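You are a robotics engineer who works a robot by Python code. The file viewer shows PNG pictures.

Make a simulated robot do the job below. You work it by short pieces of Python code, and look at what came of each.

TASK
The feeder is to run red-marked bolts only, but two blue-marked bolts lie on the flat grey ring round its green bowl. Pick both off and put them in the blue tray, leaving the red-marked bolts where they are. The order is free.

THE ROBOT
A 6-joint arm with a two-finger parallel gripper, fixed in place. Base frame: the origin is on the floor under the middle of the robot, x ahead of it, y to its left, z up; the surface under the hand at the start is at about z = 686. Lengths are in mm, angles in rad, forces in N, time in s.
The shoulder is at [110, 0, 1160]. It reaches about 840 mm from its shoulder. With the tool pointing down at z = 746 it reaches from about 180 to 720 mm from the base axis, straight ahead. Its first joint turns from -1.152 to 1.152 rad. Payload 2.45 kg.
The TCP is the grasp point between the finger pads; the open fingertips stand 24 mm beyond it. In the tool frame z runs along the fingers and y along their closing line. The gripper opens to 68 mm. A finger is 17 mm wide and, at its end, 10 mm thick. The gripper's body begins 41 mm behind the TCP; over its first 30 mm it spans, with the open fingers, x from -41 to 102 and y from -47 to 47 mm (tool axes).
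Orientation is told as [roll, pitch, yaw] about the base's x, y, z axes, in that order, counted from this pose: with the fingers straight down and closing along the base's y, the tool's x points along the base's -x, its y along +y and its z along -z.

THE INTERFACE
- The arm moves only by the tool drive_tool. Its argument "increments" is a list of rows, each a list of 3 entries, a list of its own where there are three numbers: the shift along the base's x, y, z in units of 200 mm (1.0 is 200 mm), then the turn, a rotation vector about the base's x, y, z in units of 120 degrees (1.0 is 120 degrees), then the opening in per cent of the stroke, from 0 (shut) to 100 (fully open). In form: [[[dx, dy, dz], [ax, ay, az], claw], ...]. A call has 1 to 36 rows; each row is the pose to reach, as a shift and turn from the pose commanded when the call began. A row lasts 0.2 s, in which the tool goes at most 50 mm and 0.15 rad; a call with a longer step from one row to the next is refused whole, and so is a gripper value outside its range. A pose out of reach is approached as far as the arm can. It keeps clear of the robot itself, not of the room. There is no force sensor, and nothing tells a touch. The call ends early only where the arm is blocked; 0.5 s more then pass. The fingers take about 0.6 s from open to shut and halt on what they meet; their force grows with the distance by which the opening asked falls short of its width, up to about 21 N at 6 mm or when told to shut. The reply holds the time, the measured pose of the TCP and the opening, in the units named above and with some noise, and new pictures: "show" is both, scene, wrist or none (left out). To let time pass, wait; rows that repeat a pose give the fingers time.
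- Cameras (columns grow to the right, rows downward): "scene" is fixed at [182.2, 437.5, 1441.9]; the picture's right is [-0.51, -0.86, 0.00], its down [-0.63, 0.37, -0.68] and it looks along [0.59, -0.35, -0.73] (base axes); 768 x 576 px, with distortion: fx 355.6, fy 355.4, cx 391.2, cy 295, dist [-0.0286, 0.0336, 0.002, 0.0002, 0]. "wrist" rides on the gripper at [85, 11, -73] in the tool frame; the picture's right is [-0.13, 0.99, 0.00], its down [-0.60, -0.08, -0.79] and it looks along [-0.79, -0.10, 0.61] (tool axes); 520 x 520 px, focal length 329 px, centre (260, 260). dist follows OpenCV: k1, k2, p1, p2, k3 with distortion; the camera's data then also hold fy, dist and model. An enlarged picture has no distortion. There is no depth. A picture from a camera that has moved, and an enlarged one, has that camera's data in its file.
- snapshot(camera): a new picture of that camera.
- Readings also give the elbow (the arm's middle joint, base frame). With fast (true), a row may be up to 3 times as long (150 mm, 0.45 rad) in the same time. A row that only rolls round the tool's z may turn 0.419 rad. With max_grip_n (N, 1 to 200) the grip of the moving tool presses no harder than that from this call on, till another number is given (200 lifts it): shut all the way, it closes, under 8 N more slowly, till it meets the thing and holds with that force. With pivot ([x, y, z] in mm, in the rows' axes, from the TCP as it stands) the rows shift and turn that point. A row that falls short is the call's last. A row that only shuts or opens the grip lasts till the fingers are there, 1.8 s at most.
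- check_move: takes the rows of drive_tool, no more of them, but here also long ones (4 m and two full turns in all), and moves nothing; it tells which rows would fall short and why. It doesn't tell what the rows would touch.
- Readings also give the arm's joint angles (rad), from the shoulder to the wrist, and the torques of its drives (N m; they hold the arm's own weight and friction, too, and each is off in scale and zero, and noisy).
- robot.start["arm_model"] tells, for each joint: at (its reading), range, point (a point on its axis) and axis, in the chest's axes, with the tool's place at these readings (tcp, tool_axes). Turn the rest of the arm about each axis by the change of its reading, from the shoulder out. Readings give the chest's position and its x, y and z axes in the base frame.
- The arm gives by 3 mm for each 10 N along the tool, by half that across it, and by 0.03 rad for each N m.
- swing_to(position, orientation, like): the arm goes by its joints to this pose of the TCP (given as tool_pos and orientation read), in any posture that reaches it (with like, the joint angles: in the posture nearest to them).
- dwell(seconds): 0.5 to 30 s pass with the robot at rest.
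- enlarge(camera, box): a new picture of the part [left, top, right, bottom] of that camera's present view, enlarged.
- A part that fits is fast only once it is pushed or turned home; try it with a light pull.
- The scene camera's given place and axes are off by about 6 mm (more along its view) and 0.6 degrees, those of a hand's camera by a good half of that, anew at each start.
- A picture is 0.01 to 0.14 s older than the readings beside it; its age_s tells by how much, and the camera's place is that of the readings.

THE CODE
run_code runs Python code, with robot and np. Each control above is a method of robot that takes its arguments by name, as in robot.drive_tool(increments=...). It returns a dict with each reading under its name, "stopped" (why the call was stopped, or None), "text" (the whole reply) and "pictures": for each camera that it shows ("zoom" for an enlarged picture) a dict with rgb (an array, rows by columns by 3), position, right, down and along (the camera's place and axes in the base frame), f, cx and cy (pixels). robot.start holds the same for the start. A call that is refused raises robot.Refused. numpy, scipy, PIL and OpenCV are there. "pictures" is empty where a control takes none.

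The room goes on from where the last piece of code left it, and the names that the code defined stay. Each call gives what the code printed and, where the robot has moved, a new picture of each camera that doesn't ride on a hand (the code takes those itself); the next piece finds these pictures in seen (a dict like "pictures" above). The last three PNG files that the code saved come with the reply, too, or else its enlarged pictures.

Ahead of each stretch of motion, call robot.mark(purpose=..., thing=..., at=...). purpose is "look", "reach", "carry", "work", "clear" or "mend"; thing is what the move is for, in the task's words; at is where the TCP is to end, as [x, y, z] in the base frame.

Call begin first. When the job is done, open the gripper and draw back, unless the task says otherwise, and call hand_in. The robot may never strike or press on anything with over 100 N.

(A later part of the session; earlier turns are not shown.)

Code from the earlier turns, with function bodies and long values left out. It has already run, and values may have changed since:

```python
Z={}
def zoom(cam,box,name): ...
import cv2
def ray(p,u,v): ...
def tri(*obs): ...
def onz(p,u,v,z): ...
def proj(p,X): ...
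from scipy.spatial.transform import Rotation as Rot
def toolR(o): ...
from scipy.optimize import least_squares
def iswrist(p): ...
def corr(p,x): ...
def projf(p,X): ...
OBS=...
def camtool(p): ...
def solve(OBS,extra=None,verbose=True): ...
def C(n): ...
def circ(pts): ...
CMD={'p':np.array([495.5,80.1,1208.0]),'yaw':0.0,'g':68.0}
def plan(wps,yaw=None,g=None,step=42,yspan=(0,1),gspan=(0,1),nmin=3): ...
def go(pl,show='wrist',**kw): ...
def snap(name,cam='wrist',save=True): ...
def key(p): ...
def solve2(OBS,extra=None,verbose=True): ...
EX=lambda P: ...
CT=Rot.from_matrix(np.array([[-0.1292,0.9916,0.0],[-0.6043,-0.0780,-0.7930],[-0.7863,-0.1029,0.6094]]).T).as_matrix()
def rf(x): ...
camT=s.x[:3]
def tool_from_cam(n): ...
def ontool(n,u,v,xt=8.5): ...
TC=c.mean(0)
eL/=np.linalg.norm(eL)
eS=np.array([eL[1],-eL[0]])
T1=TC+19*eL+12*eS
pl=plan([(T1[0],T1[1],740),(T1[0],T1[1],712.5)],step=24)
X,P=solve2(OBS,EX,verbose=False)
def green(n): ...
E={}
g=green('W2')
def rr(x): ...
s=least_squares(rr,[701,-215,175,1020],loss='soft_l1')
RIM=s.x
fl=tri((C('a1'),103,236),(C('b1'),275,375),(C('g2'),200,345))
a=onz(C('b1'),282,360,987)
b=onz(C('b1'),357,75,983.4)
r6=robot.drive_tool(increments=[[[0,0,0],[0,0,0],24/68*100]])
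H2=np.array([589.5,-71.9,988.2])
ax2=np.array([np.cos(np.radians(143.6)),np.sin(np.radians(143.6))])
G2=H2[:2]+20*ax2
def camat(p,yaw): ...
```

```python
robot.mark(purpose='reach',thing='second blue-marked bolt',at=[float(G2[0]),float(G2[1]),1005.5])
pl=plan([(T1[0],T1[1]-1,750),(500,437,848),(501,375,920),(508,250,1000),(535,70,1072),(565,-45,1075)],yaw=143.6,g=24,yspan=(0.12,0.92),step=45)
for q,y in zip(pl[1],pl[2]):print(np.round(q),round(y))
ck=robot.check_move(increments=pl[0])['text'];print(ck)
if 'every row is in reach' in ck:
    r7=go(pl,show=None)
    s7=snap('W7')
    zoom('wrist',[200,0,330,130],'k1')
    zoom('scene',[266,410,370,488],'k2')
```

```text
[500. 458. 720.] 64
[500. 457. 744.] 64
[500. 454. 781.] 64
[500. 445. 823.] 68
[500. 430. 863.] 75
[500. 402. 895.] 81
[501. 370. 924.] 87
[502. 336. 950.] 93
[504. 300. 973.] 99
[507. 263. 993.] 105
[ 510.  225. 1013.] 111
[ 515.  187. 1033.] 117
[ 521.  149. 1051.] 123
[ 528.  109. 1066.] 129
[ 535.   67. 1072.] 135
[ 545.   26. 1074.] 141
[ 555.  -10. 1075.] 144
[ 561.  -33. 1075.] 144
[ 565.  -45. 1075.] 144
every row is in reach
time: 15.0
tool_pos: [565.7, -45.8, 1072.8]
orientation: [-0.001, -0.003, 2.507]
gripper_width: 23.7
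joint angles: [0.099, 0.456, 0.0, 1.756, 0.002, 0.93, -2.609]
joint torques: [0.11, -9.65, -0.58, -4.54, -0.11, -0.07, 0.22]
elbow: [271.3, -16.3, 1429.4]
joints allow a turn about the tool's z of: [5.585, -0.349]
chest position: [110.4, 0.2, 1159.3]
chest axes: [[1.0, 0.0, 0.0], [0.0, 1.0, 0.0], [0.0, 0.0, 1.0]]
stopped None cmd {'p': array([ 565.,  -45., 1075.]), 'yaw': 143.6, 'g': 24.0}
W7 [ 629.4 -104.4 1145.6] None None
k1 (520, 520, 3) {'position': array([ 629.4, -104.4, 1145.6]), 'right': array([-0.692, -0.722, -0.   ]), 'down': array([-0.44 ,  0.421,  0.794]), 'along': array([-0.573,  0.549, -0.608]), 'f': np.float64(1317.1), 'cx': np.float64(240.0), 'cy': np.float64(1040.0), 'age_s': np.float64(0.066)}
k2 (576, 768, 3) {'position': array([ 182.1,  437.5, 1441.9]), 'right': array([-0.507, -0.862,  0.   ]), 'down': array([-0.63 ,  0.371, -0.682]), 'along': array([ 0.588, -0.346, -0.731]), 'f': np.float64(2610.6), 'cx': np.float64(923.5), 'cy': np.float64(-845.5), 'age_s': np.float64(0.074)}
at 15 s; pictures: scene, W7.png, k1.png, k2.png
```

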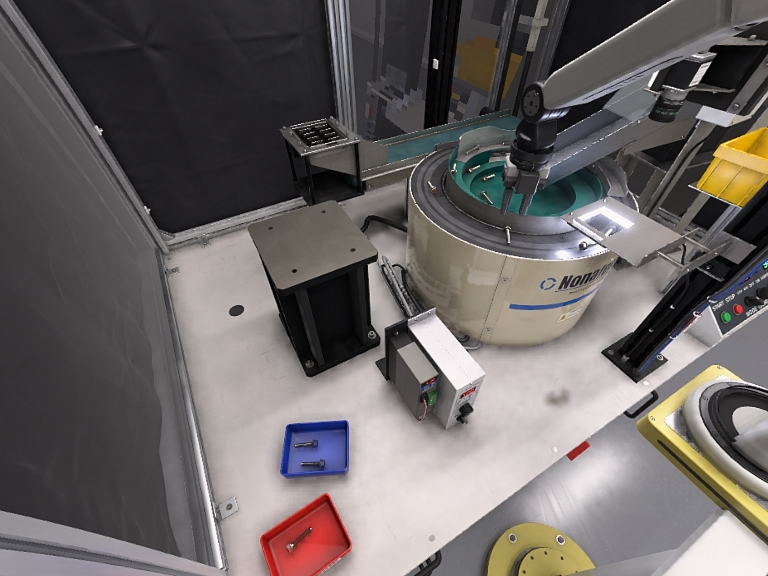

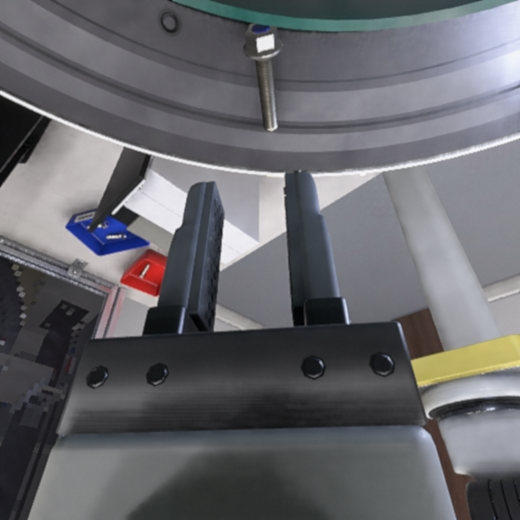

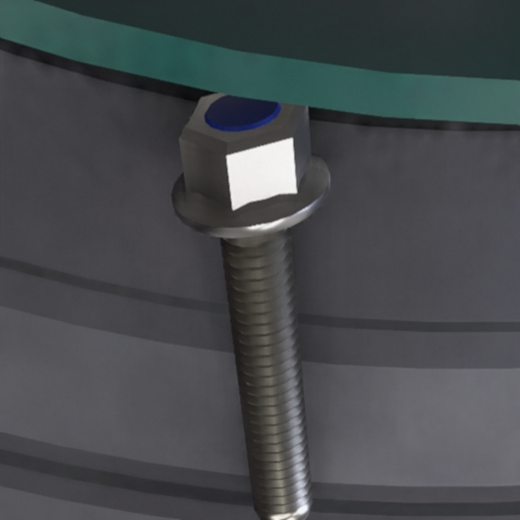

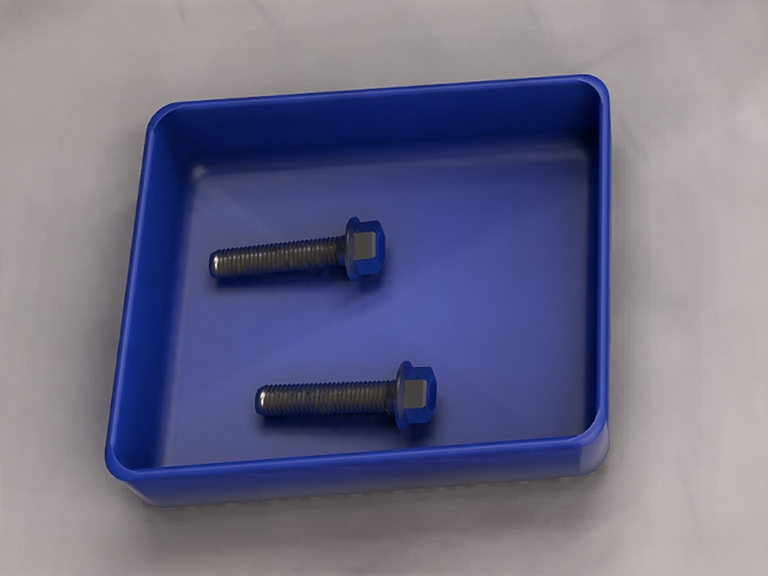

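```python
zoom('wrist',[150,0,310,160],'k3')
print('hole1 here',onz(C('W7'),169,21.5,978.8),P['hole1'])
m=onz(C('k1'),243,112,988.2);print('mark',m)
a=onz(C('k1'),257,245,986.8);b=onz(C('k1'),283,505,983.3);print(a,b,np.degrees(np.arctan2(b[1]-a[1],b[0]-a[0])))
print('flange',onz(C('k1'),251,192,987.4))
print(tool_from_cam('W7'),CMD)
OBS['hole1'].append(('W7',169,21.5));OBS['b2tip'].append(('W7',271,125))
X,P=solve2(OBS,EX,verbose=False)
for k in('b2tip','hole1','bluemark','smark'):print(k,np.round(P[k],1),tri(*[(C(n),u,v) for n,u,v in OBS[k]]))
print('hole1 here',onz(C('W7'),169,21.5,P['hole1'][2]))
print('mark',onz(C('k1'),243,112,P['hole1'][2]+9.4));print(tool_from_cam('W7'))
```

```text
k3 (520, 520, 3) {'position': array([ 629.4, -104.4, 1145.6]), 'right': array([-0.692, -0.722, -0.   ]), 'down': array([-0.44 ,  0.421,  0.794]), 'along': array([-0.573,  0.549, -0.608]), 'f': np.float64(1070.2), 'cx': np.float64(357.5), 'cy': np.float64(845.0), 'age_s': np.float64(0.066)}
hole1 here [619.  -44.2 978.8] [615.38930417 -42.86981954 978.7256963 ]
mark [592.5 -72.7 988.2]
[582.1 -64.9 986.8] [555.8 -45.  983.3] 142.88688340477998
flange [586.5 -68.1 987.4]
(array([ 568.75305239,  -45.34011634, 1071.75872531]), array([-1.27660042e-04, -1.18393646e-03,  2.50702256e+00])) {'p': array([ 565.,  -45., 1075.]), 'yaw': 143.6, 'g': 24.0}
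b2tip [553.9 -44.5 981.5] (array([554.2, -44.6, 981.3]), [0.5, 0.7, 0.9, 0.2, 0.6])
hole1 [617.4 -43.3 977.3] (array([617.4, -43.3, 977.5]), [0.8, 0.2, 0.7, 0.4, 0.6])
bluemark [ 513.9 -106.4  986.7] (array([ 513.9, -106.3,  986.7]), [0.1, 0.6, 0.7, 0.3])
smark [449.8 445.9 685.1] (array([449.9, 446. , 685.1]), [0.3, 0.4, 0.3])
hole1 here [618.  -43.2 977.3]
mark [591.4 -71.8 986.7]
(array([ 567.9564425,  -44.7563905, 1070.7993141]), array([-1.27660042e-04, -1.18393646e-03,  2.50702256e+00]))
at 15 s; pictures: k3.png
```

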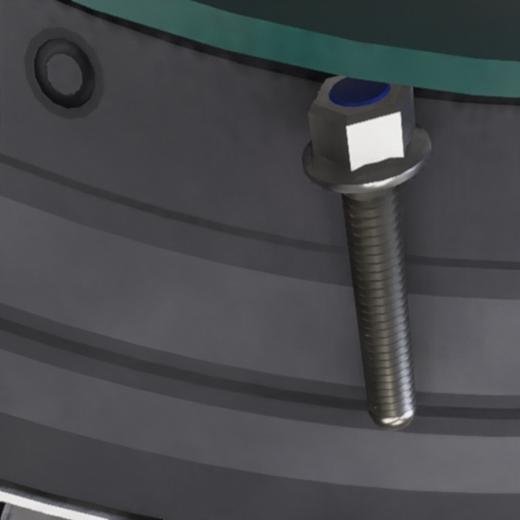

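```python
s=least_squares(rf,[85,11,-73,0.7,1]);camT=s.x[:3];print(np.round(s.x,2))
for n in('W1','W2','W7'):print(n,np.round(tool_from_cam(n)[0],1))
zr=P['hole1'][2];m=onz(C('k1'),243,112,zr+9.4);ax2=np.array([np.cos(np.radians(143.1)),np.sin(np.radians(143.1))])
G2=m[:2]+20*ax2;dxy=G2-tool_from_cam('W7')[0][:2];tg=CMD['p'][:2]+dxy+np.array([0,-0.6]);print(zr,G2,dxy,tg)
assert np.linalg.norm(tg-np.array([572.5,-60.3]))<2.5
robot.mark(purpose='reach',thing='second blue-marked bolt',at=[float(tg[0]),float(tg[1]),1006])
pl=plan([(tg[0]-2,tg[1]+4,1050),(tg[0],tg[1],1026),(tg[0],tg[1],1006)],yaw=143.1,g=24,step=22,yspan=(0,0.6))
print(np.round(pl[1],1))
r8=go(pl,show=None)
s8=snap('W8')
zoom('wrist',[180,110,340,270],'l1')
zoom('scene',[465,190,561,262],'l2')
```

```text
[ 83.64  13.65 -72.57   0.9    0.95]
W1 [ 527.7 -103.3 1083.7]
W2 [ 533.6 -108.8 1002.6]
W7 [ 567.8  -44.8 1070.9]
977.343068840168 [575.40630683 -59.79159549] [  7.61954967 -14.94311903] [572.61954967 -60.54311903]
[[ 566.5  -48.1 1070. ]
 [ 569.1  -53.4 1059.4]
 [ 571.6  -58.4 1042.2]
 [ 572.6  -60.5 1024.2]
 [ 572.6  -60.5 1012.1]
 [ 572.6  -60.5 1006. ]]
time: 16.7
tool_pos: [572.8, -59.0, 1005.7]
orientation: [0.001, -0.002, 2.5]
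gripper_width: 23.7
joint angles: [0.129, 0.606, 0.0, 1.749, 0.002, 0.789, -2.628]
joint torques: [0.4, -10.54, -0.56, -3.73, -0.03, -0.09, 0.14]
elbow: [312.6, -25.0, 1403.9]
joints allow a turn about the tool's z of: [5.585, -0.349]
chest position: [110.4, 0.2, 1159.3]
chest axes: [[1.0, 0.0, 0.0], [0.0, 1.0, 0.0], [0.0, 0.0, 1.0]]
stopped None cmd {'p': array([ 572.61954967,  -60.54311903, 1006.        ]), 'yaw': 143.1, 'g': 24.0}
W8 [ 635.5 -120.1 1078. ] None None
l1 (520, 520, 3) {'position': array([ 635.5, -120.1, 1078. ]), 'right': array([-0.696, -0.718, -0.002]), 'down': array([-0.437,  0.422,  0.794]), 'along': array([-0.57 ,  0.553, -0.608]), 'f': np.float64(1070.2), 'cx': np.float64(260.0), 'cy': np.float64(487.5), 'age_s': np.float64(0.064)}
l2 (576, 768, 3) {'position': array([ 182.1,  437.6, 1441.9]), 'right': array([-0.507, -0.862,  0.   ]), 'down': array([-0.63 ,  0.371, -0.682]), 'along': array([ 0.588, -0.346, -0.731]), 'f': np.float64(2810.7), 'cx': np.float64(-583.9), 'cy': np.float64(837.5), 'age_s': np.float64(0.072)}
at 17 s; pictures: scene, W8.png, l1.png, l2.png
```

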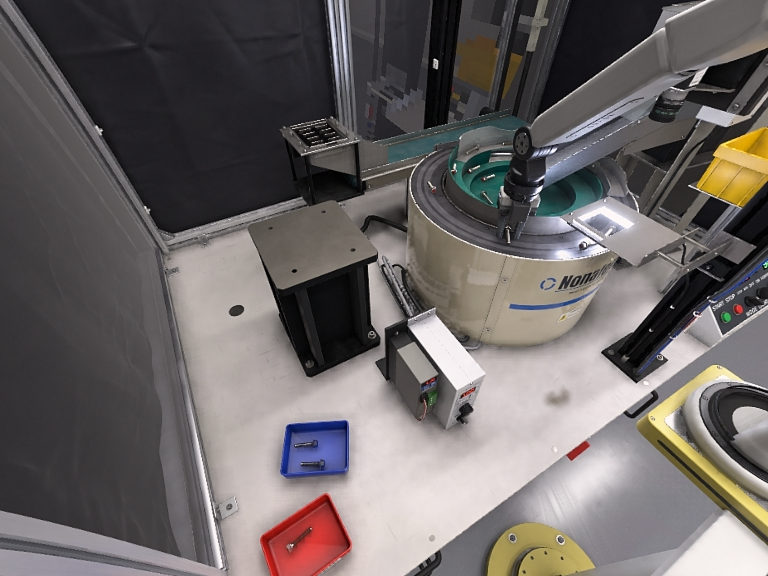

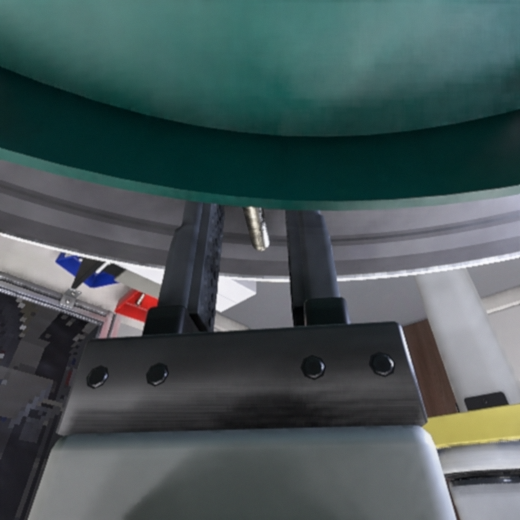

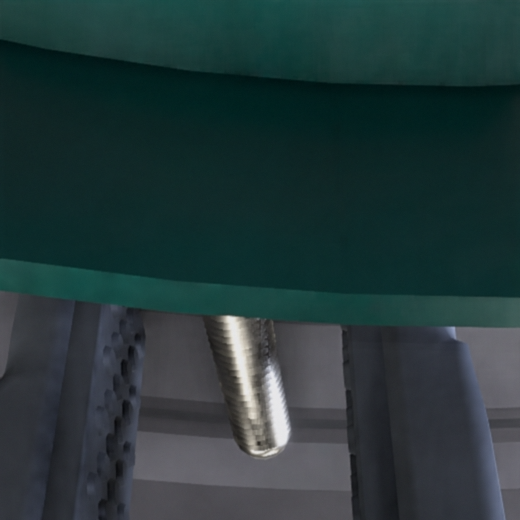

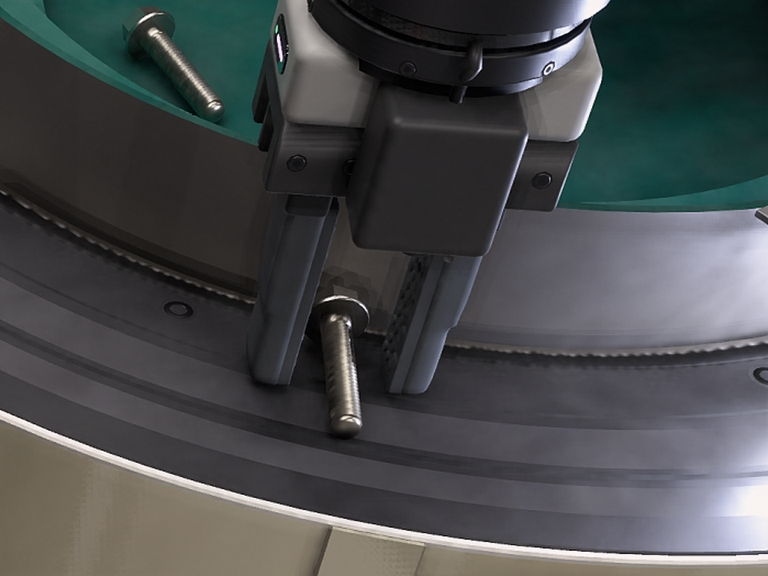

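```python
r9=robot.drive_tool(increments=[[[0,0,0],[0,0,0],0]]);CMD['g']=0
print(r9['text'])
zoom('wrist',[180,110,340,270],'m1')
zoom('scene',[465,190,561,262],'m2')
TCn=np.array([onz(C('e6'),u,v,711)[:2] for u,v in [(148,104),(608,73),(607,440),(102,478)]]);print(TCn,TCn.mean(0))
for nm,L in [('placed',[(210,264,681),(383,247,686)]),('sample',[(256,402,681),(434,395,686)])]:
    for u,v,zz in L:
        q=onz(C('k2'),u,v,zz)[:2];print(nm,q,round((q-TC)@eL,1),round((q-TC)@eS,1))
print([(round((q-TC)@eL,1),round((q-TC)@eS,1)) for q in TCn])
```

```text
time: 17.3
tool_pos: [572.7, -59.1, 1005.5]
orientation: [0.001, 0.0, 2.5]
gripper_width: 6.8
joint angles: [0.129, 0.606, 0.0, 1.749, 0.002, 0.787, -2.628]
joint torques: [0.28, -10.56, -0.55, -4.17, 0.0, 0.0, 0.17]
elbow: [312.6, -25.0, 1403.9]
joints allow a turn about the tool's z of: [5.585, -0.349]
chest position: [110.4, 0.2, 1159.3]
chest axes: [[1.0, 0.0, 0.0], [0.0, 1.0, 0.0], [0.0, 0.0, 1.0]]
m1 (520, 520, 3) {'position': array([ 635.4, -120.1, 1077.9]), 'right': array([-0.696, -0.718, -0.002]), 'down': array([-0.438,  0.422,  0.794]), 'along': array([-0.57 ,  0.553, -0.608]), 'f': np.float64(1070.2), 'cx': np.float64(260.0), 'cy': np.float64(487.5), 'age_s': np.float64(0.064)}
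m2 (576, 768, 3) {'position': array([ 182.1,  437.6, 1441.9]), 'right': array([-0.507, -0.862,  0.   ]), 'down': array([-0.63 ,  0.371, -0.682]), 'along': array([ 0.588, -0.346, -0.731]), 'f': np.float64(2810.7), 'cx': np.float64(-583.9), 'cy': np.float64(837.5), 'age_s': np.float64(0.072)}
[[554.3 485.5]
 [497.3 367.8]
 [407.9 410.2]
 [464.7 527.8]] [481.05  447.825]
placed [515.9 486.9] 52.0 13.5
placed [493.8 442.4] 2.3 13.2
sample [474.  488.4] 35.0 -24.8
sample [449.6 445.2] -14.6 -27.7
[(np.float64(67.6), np.float64(48.7)), (np.float64(-63.2), np.float64(49.1)), (np.float64(-64.3), np.float64(-49.9)), (np.float64(66.3), np.float64(-50.4))]
at 17 s; pictures: scene, m1.png, m2.png
```

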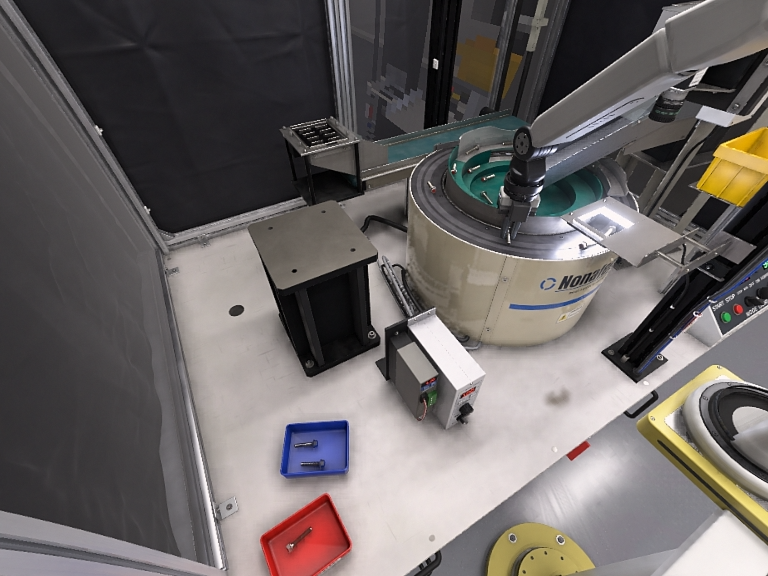

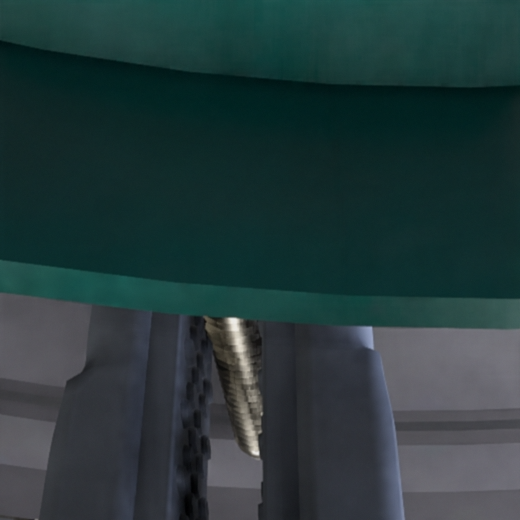

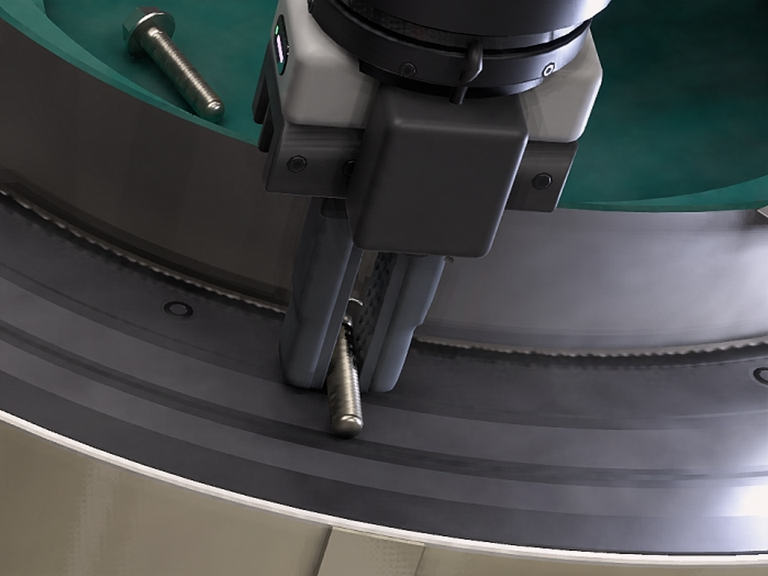

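```python
T2=TC-30*eL+9*eS;print(T2)
robot.mark(purpose='carry',thing='second blue-marked bolt to the blue tray',at=[float(T2[0]),float(T2[1]),707.5])
pl=plan([(570,-57,1035),(556,-30,1062),(520,80,1060),(488,250,985),(478,375,890),(T2[0],T2[1]-3,800),(T2[0],T2[1],750),(T2[0],T2[1],707.5)],yaw=154,g=0,yspan=(0.2,0.8),step=44)
for q,y in zip(pl[1],pl[2]):print(np.round(q),round(y))
ck=robot.check_move(increments=pl[0])['text'];print(ck)
if 'every row is in reach' in ck:
    r10=go(pl,show=None)
    s10=snap('W10')
    zoom('scene',[266,400,370,478],'n1')
```

```text
[475.85153431 415.21772018]
[ 572.  -60. 1018.] 143
[ 569.  -55. 1041.] 143
[ 556.  -30. 1062.] 143
[ 541.    9. 1062.] 143
[ 528.   48. 1061.] 143
[ 518.   89. 1059.] 144
[ 509.  128. 1050.] 145
[ 501.  166. 1034.] 146
[ 495.  202. 1014.] 148
[489. 238. 992.] 149
[486. 274. 971.] 150
[483. 309. 950.] 151
[480. 343. 925.] 152
[478. 372. 895.] 153
[477. 393. 859.] 154
[476. 408. 820.] 154
[476. 414. 779.] 154
[476. 415. 743.] 154
[476. 415. 719.] 154
[476. 415. 708.] 154
every row is in reach
time: 21.7
tool_pos: [476.7, 418.0, 708.3]
orientation: [-0.003, -0.002, 2.681]
gripper_width: 6.7
joint angles: [-0.848, 1.564, 0.0, 0.894, 0.003, 0.681, -1.838]
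joint torques: [-0.38, -11.07, -0.63, -2.39, 0.0, -0.5, 0.21]
elbow: [319.2, 237.4, 1135.1]
joints allow a turn about the tool's z of: [4.712, -1.047]
chest position: [110.3, 0.1, 1159.3]
chest axes: [[1.0, 0.0, 0.0001], [0.0, 1.0, 0.0001], [-0.0001, -0.0001, 1.0]]
stopped None cmd {'p': array([475.85153431, 415.21772018, 707.5       ]), 'yaw': 154.0, 'g': 0.0}
W10 [550.3 370.7 783.1] None None
n1 (576, 768, 3) {'position': array([ 182. ,  437.4, 1442. ]), 'right': array([-0.507, -0.862, -0.   ]), 'down': array([-0.63 ,  0.371, -0.682]), 'along': array([ 0.588, -0.346, -0.731]), 'f': np.float64(2610.6), 'cx': np.float64(923.5), 'cy': np.float64(-771.9), 'age_s': np.float64(0.067)}
at 22 s; pictures: scene, W10.png, n1.png
```

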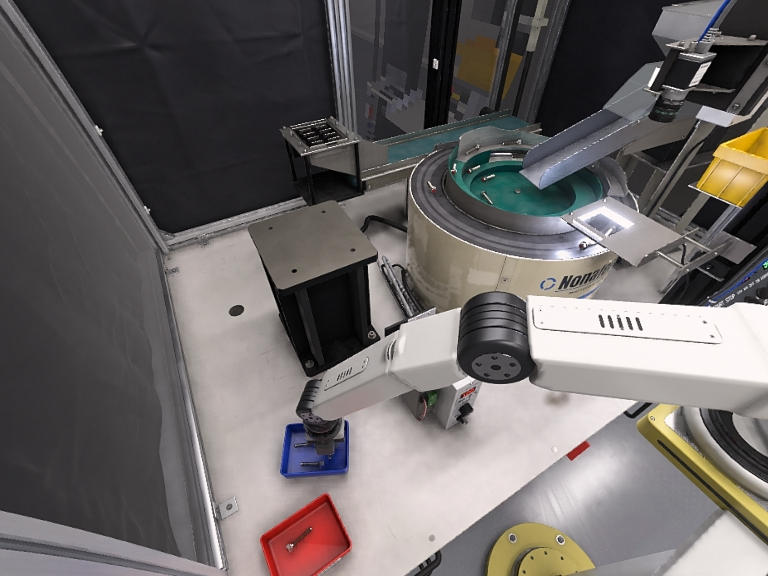

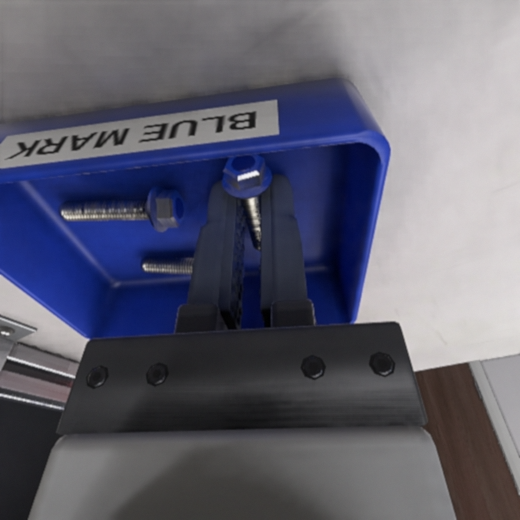

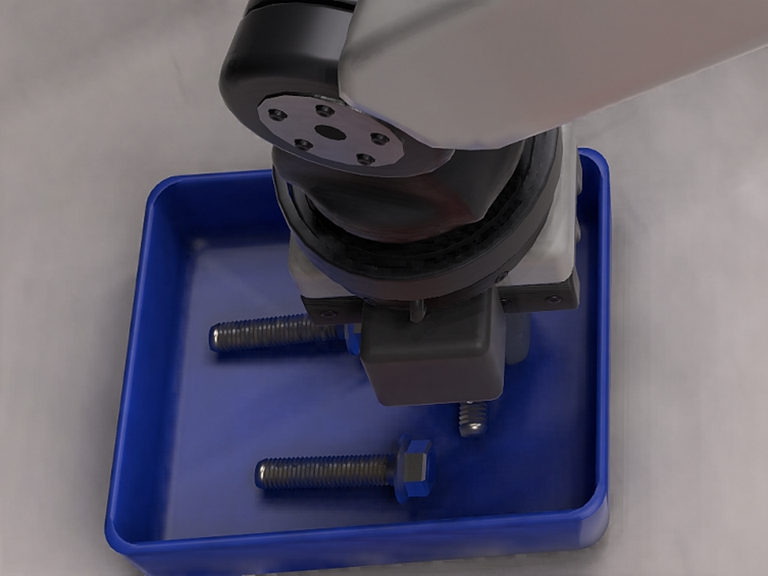

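```python
robot.mark(purpose='clear',thing='second blue-marked bolt',at=[float(T2[0]),float(T2[1]),860])
r11=robot.drive_tool(increments=[[[0,0,0],[0,0,0],22/68*100]]);CMD['g']=22
print(r11['gripper_width'],r11['joint torques'])
pl=plan([(T2[0],T2[1],860)],g=68,gspan=(0.35,0.95),step=40)
print(np.round(pl[1]),np.round(pl[3]))
r12=go(pl,show=None)
s12=snap('W12')
zoom('scene',[266,410,370,488],'o1')
zoom('scene',[390,120,650,315],'o2')
```

```text
21.6 [0.58, -11.49, -0.6, -2.94, -0.12, 0.11, 0.17]
[[476. 415. 720.]
 [476. 415. 746.]
 [476. 415. 784.]
 [476. 415. 822.]
 [476. 415. 847.]
 [476. 415. 860.]] [22. 22. 34. 53. 65. 68.]
time: 24.0
tool_pos: [477.9, 416.6, 860.1]
orientation: [-0.004, 0.0, 2.691]
gripper_width: 68.1
joint angles: [-0.848, 1.131, 0.0, 1.26, 0.0, 0.747, -1.845]
joint torques: [0.17, -12.91, -0.62, -4.18, -0.02, 0.12, 0.19]
elbow: [311.2, 222.1, 1268.3]
joints allow a turn about the tool's z of: [4.712, -1.047]
chest position: [110.4, 0.2, 1159.3]
chest axes: [[1.0, 0.0, 0.0], [0.0, 1.0, 0.0], [0.0, 0.0, 1.0]]
stopped None cmd {'p': array([475.85153431, 415.21772018, 860.        ]), 'yaw': 154.0, 'g': 68.0}
W12 [549.2 369.3 933.8] None None
o1 (576, 768, 3) {'position': array([ 182.1,  437.5, 1441.9]), 'right': array([-0.507, -0.862,  0.   ]), 'down': array([-0.63 ,  0.371, -0.682]), 'along': array([ 0.588, -0.346, -0.731]), 'f': np.float64(2610.6), 'cx': np.float64(923.5), 'cy': np.float64(-845.5), 'age_s': np.float64(0.098)}
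o2 (576, 768, 3) {'position': array([ 182.1,  437.5, 1441.9]), 'right': array([-0.507, -0.862,  0.   ]), 'down': array([-0.63 ,  0.371, -0.682]), 'along': array([ 0.588, -0.346, -0.731]), 'f': np.float64(1040.9), 'cx': np.float64(4.8), 'cy': np.float64(517.3), 'age_s': np.float64(0.098)}
at 24 s; pictures: scene, W12.png, o1.png, o2.png
```

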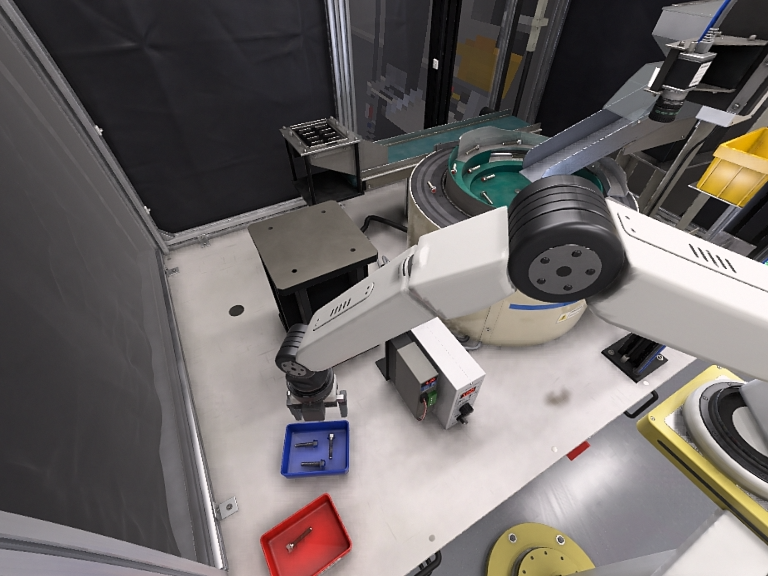

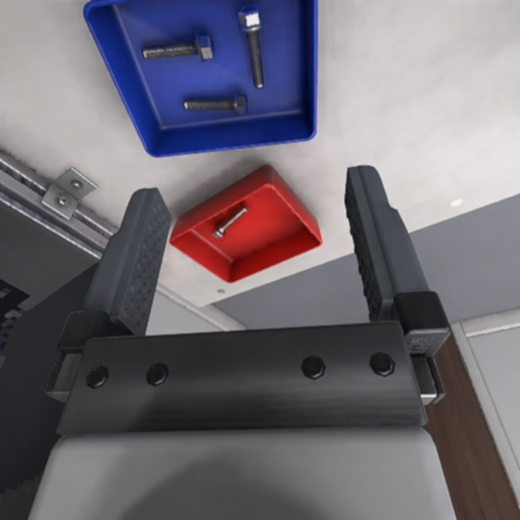

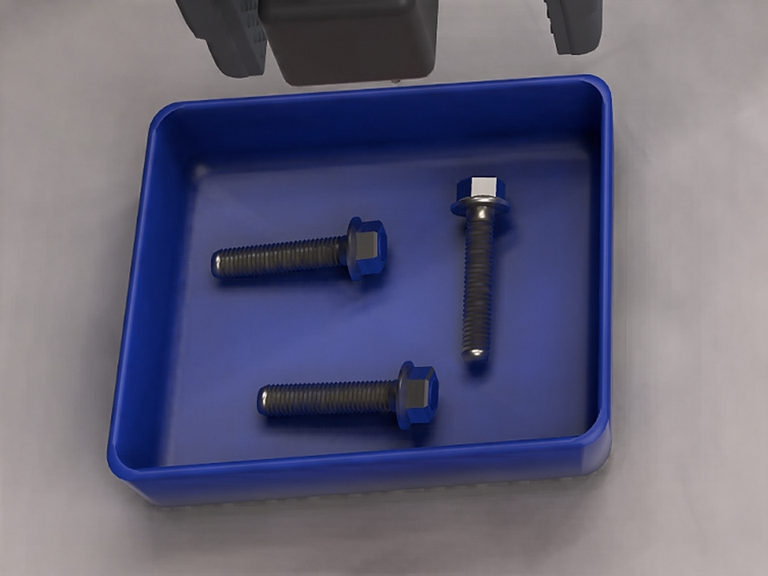

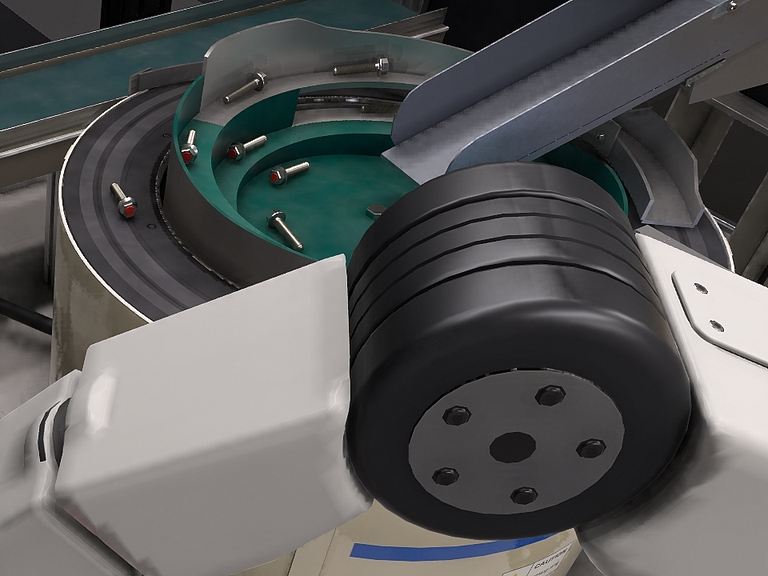

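Request:
hand_in()

```text
Handed in.
```

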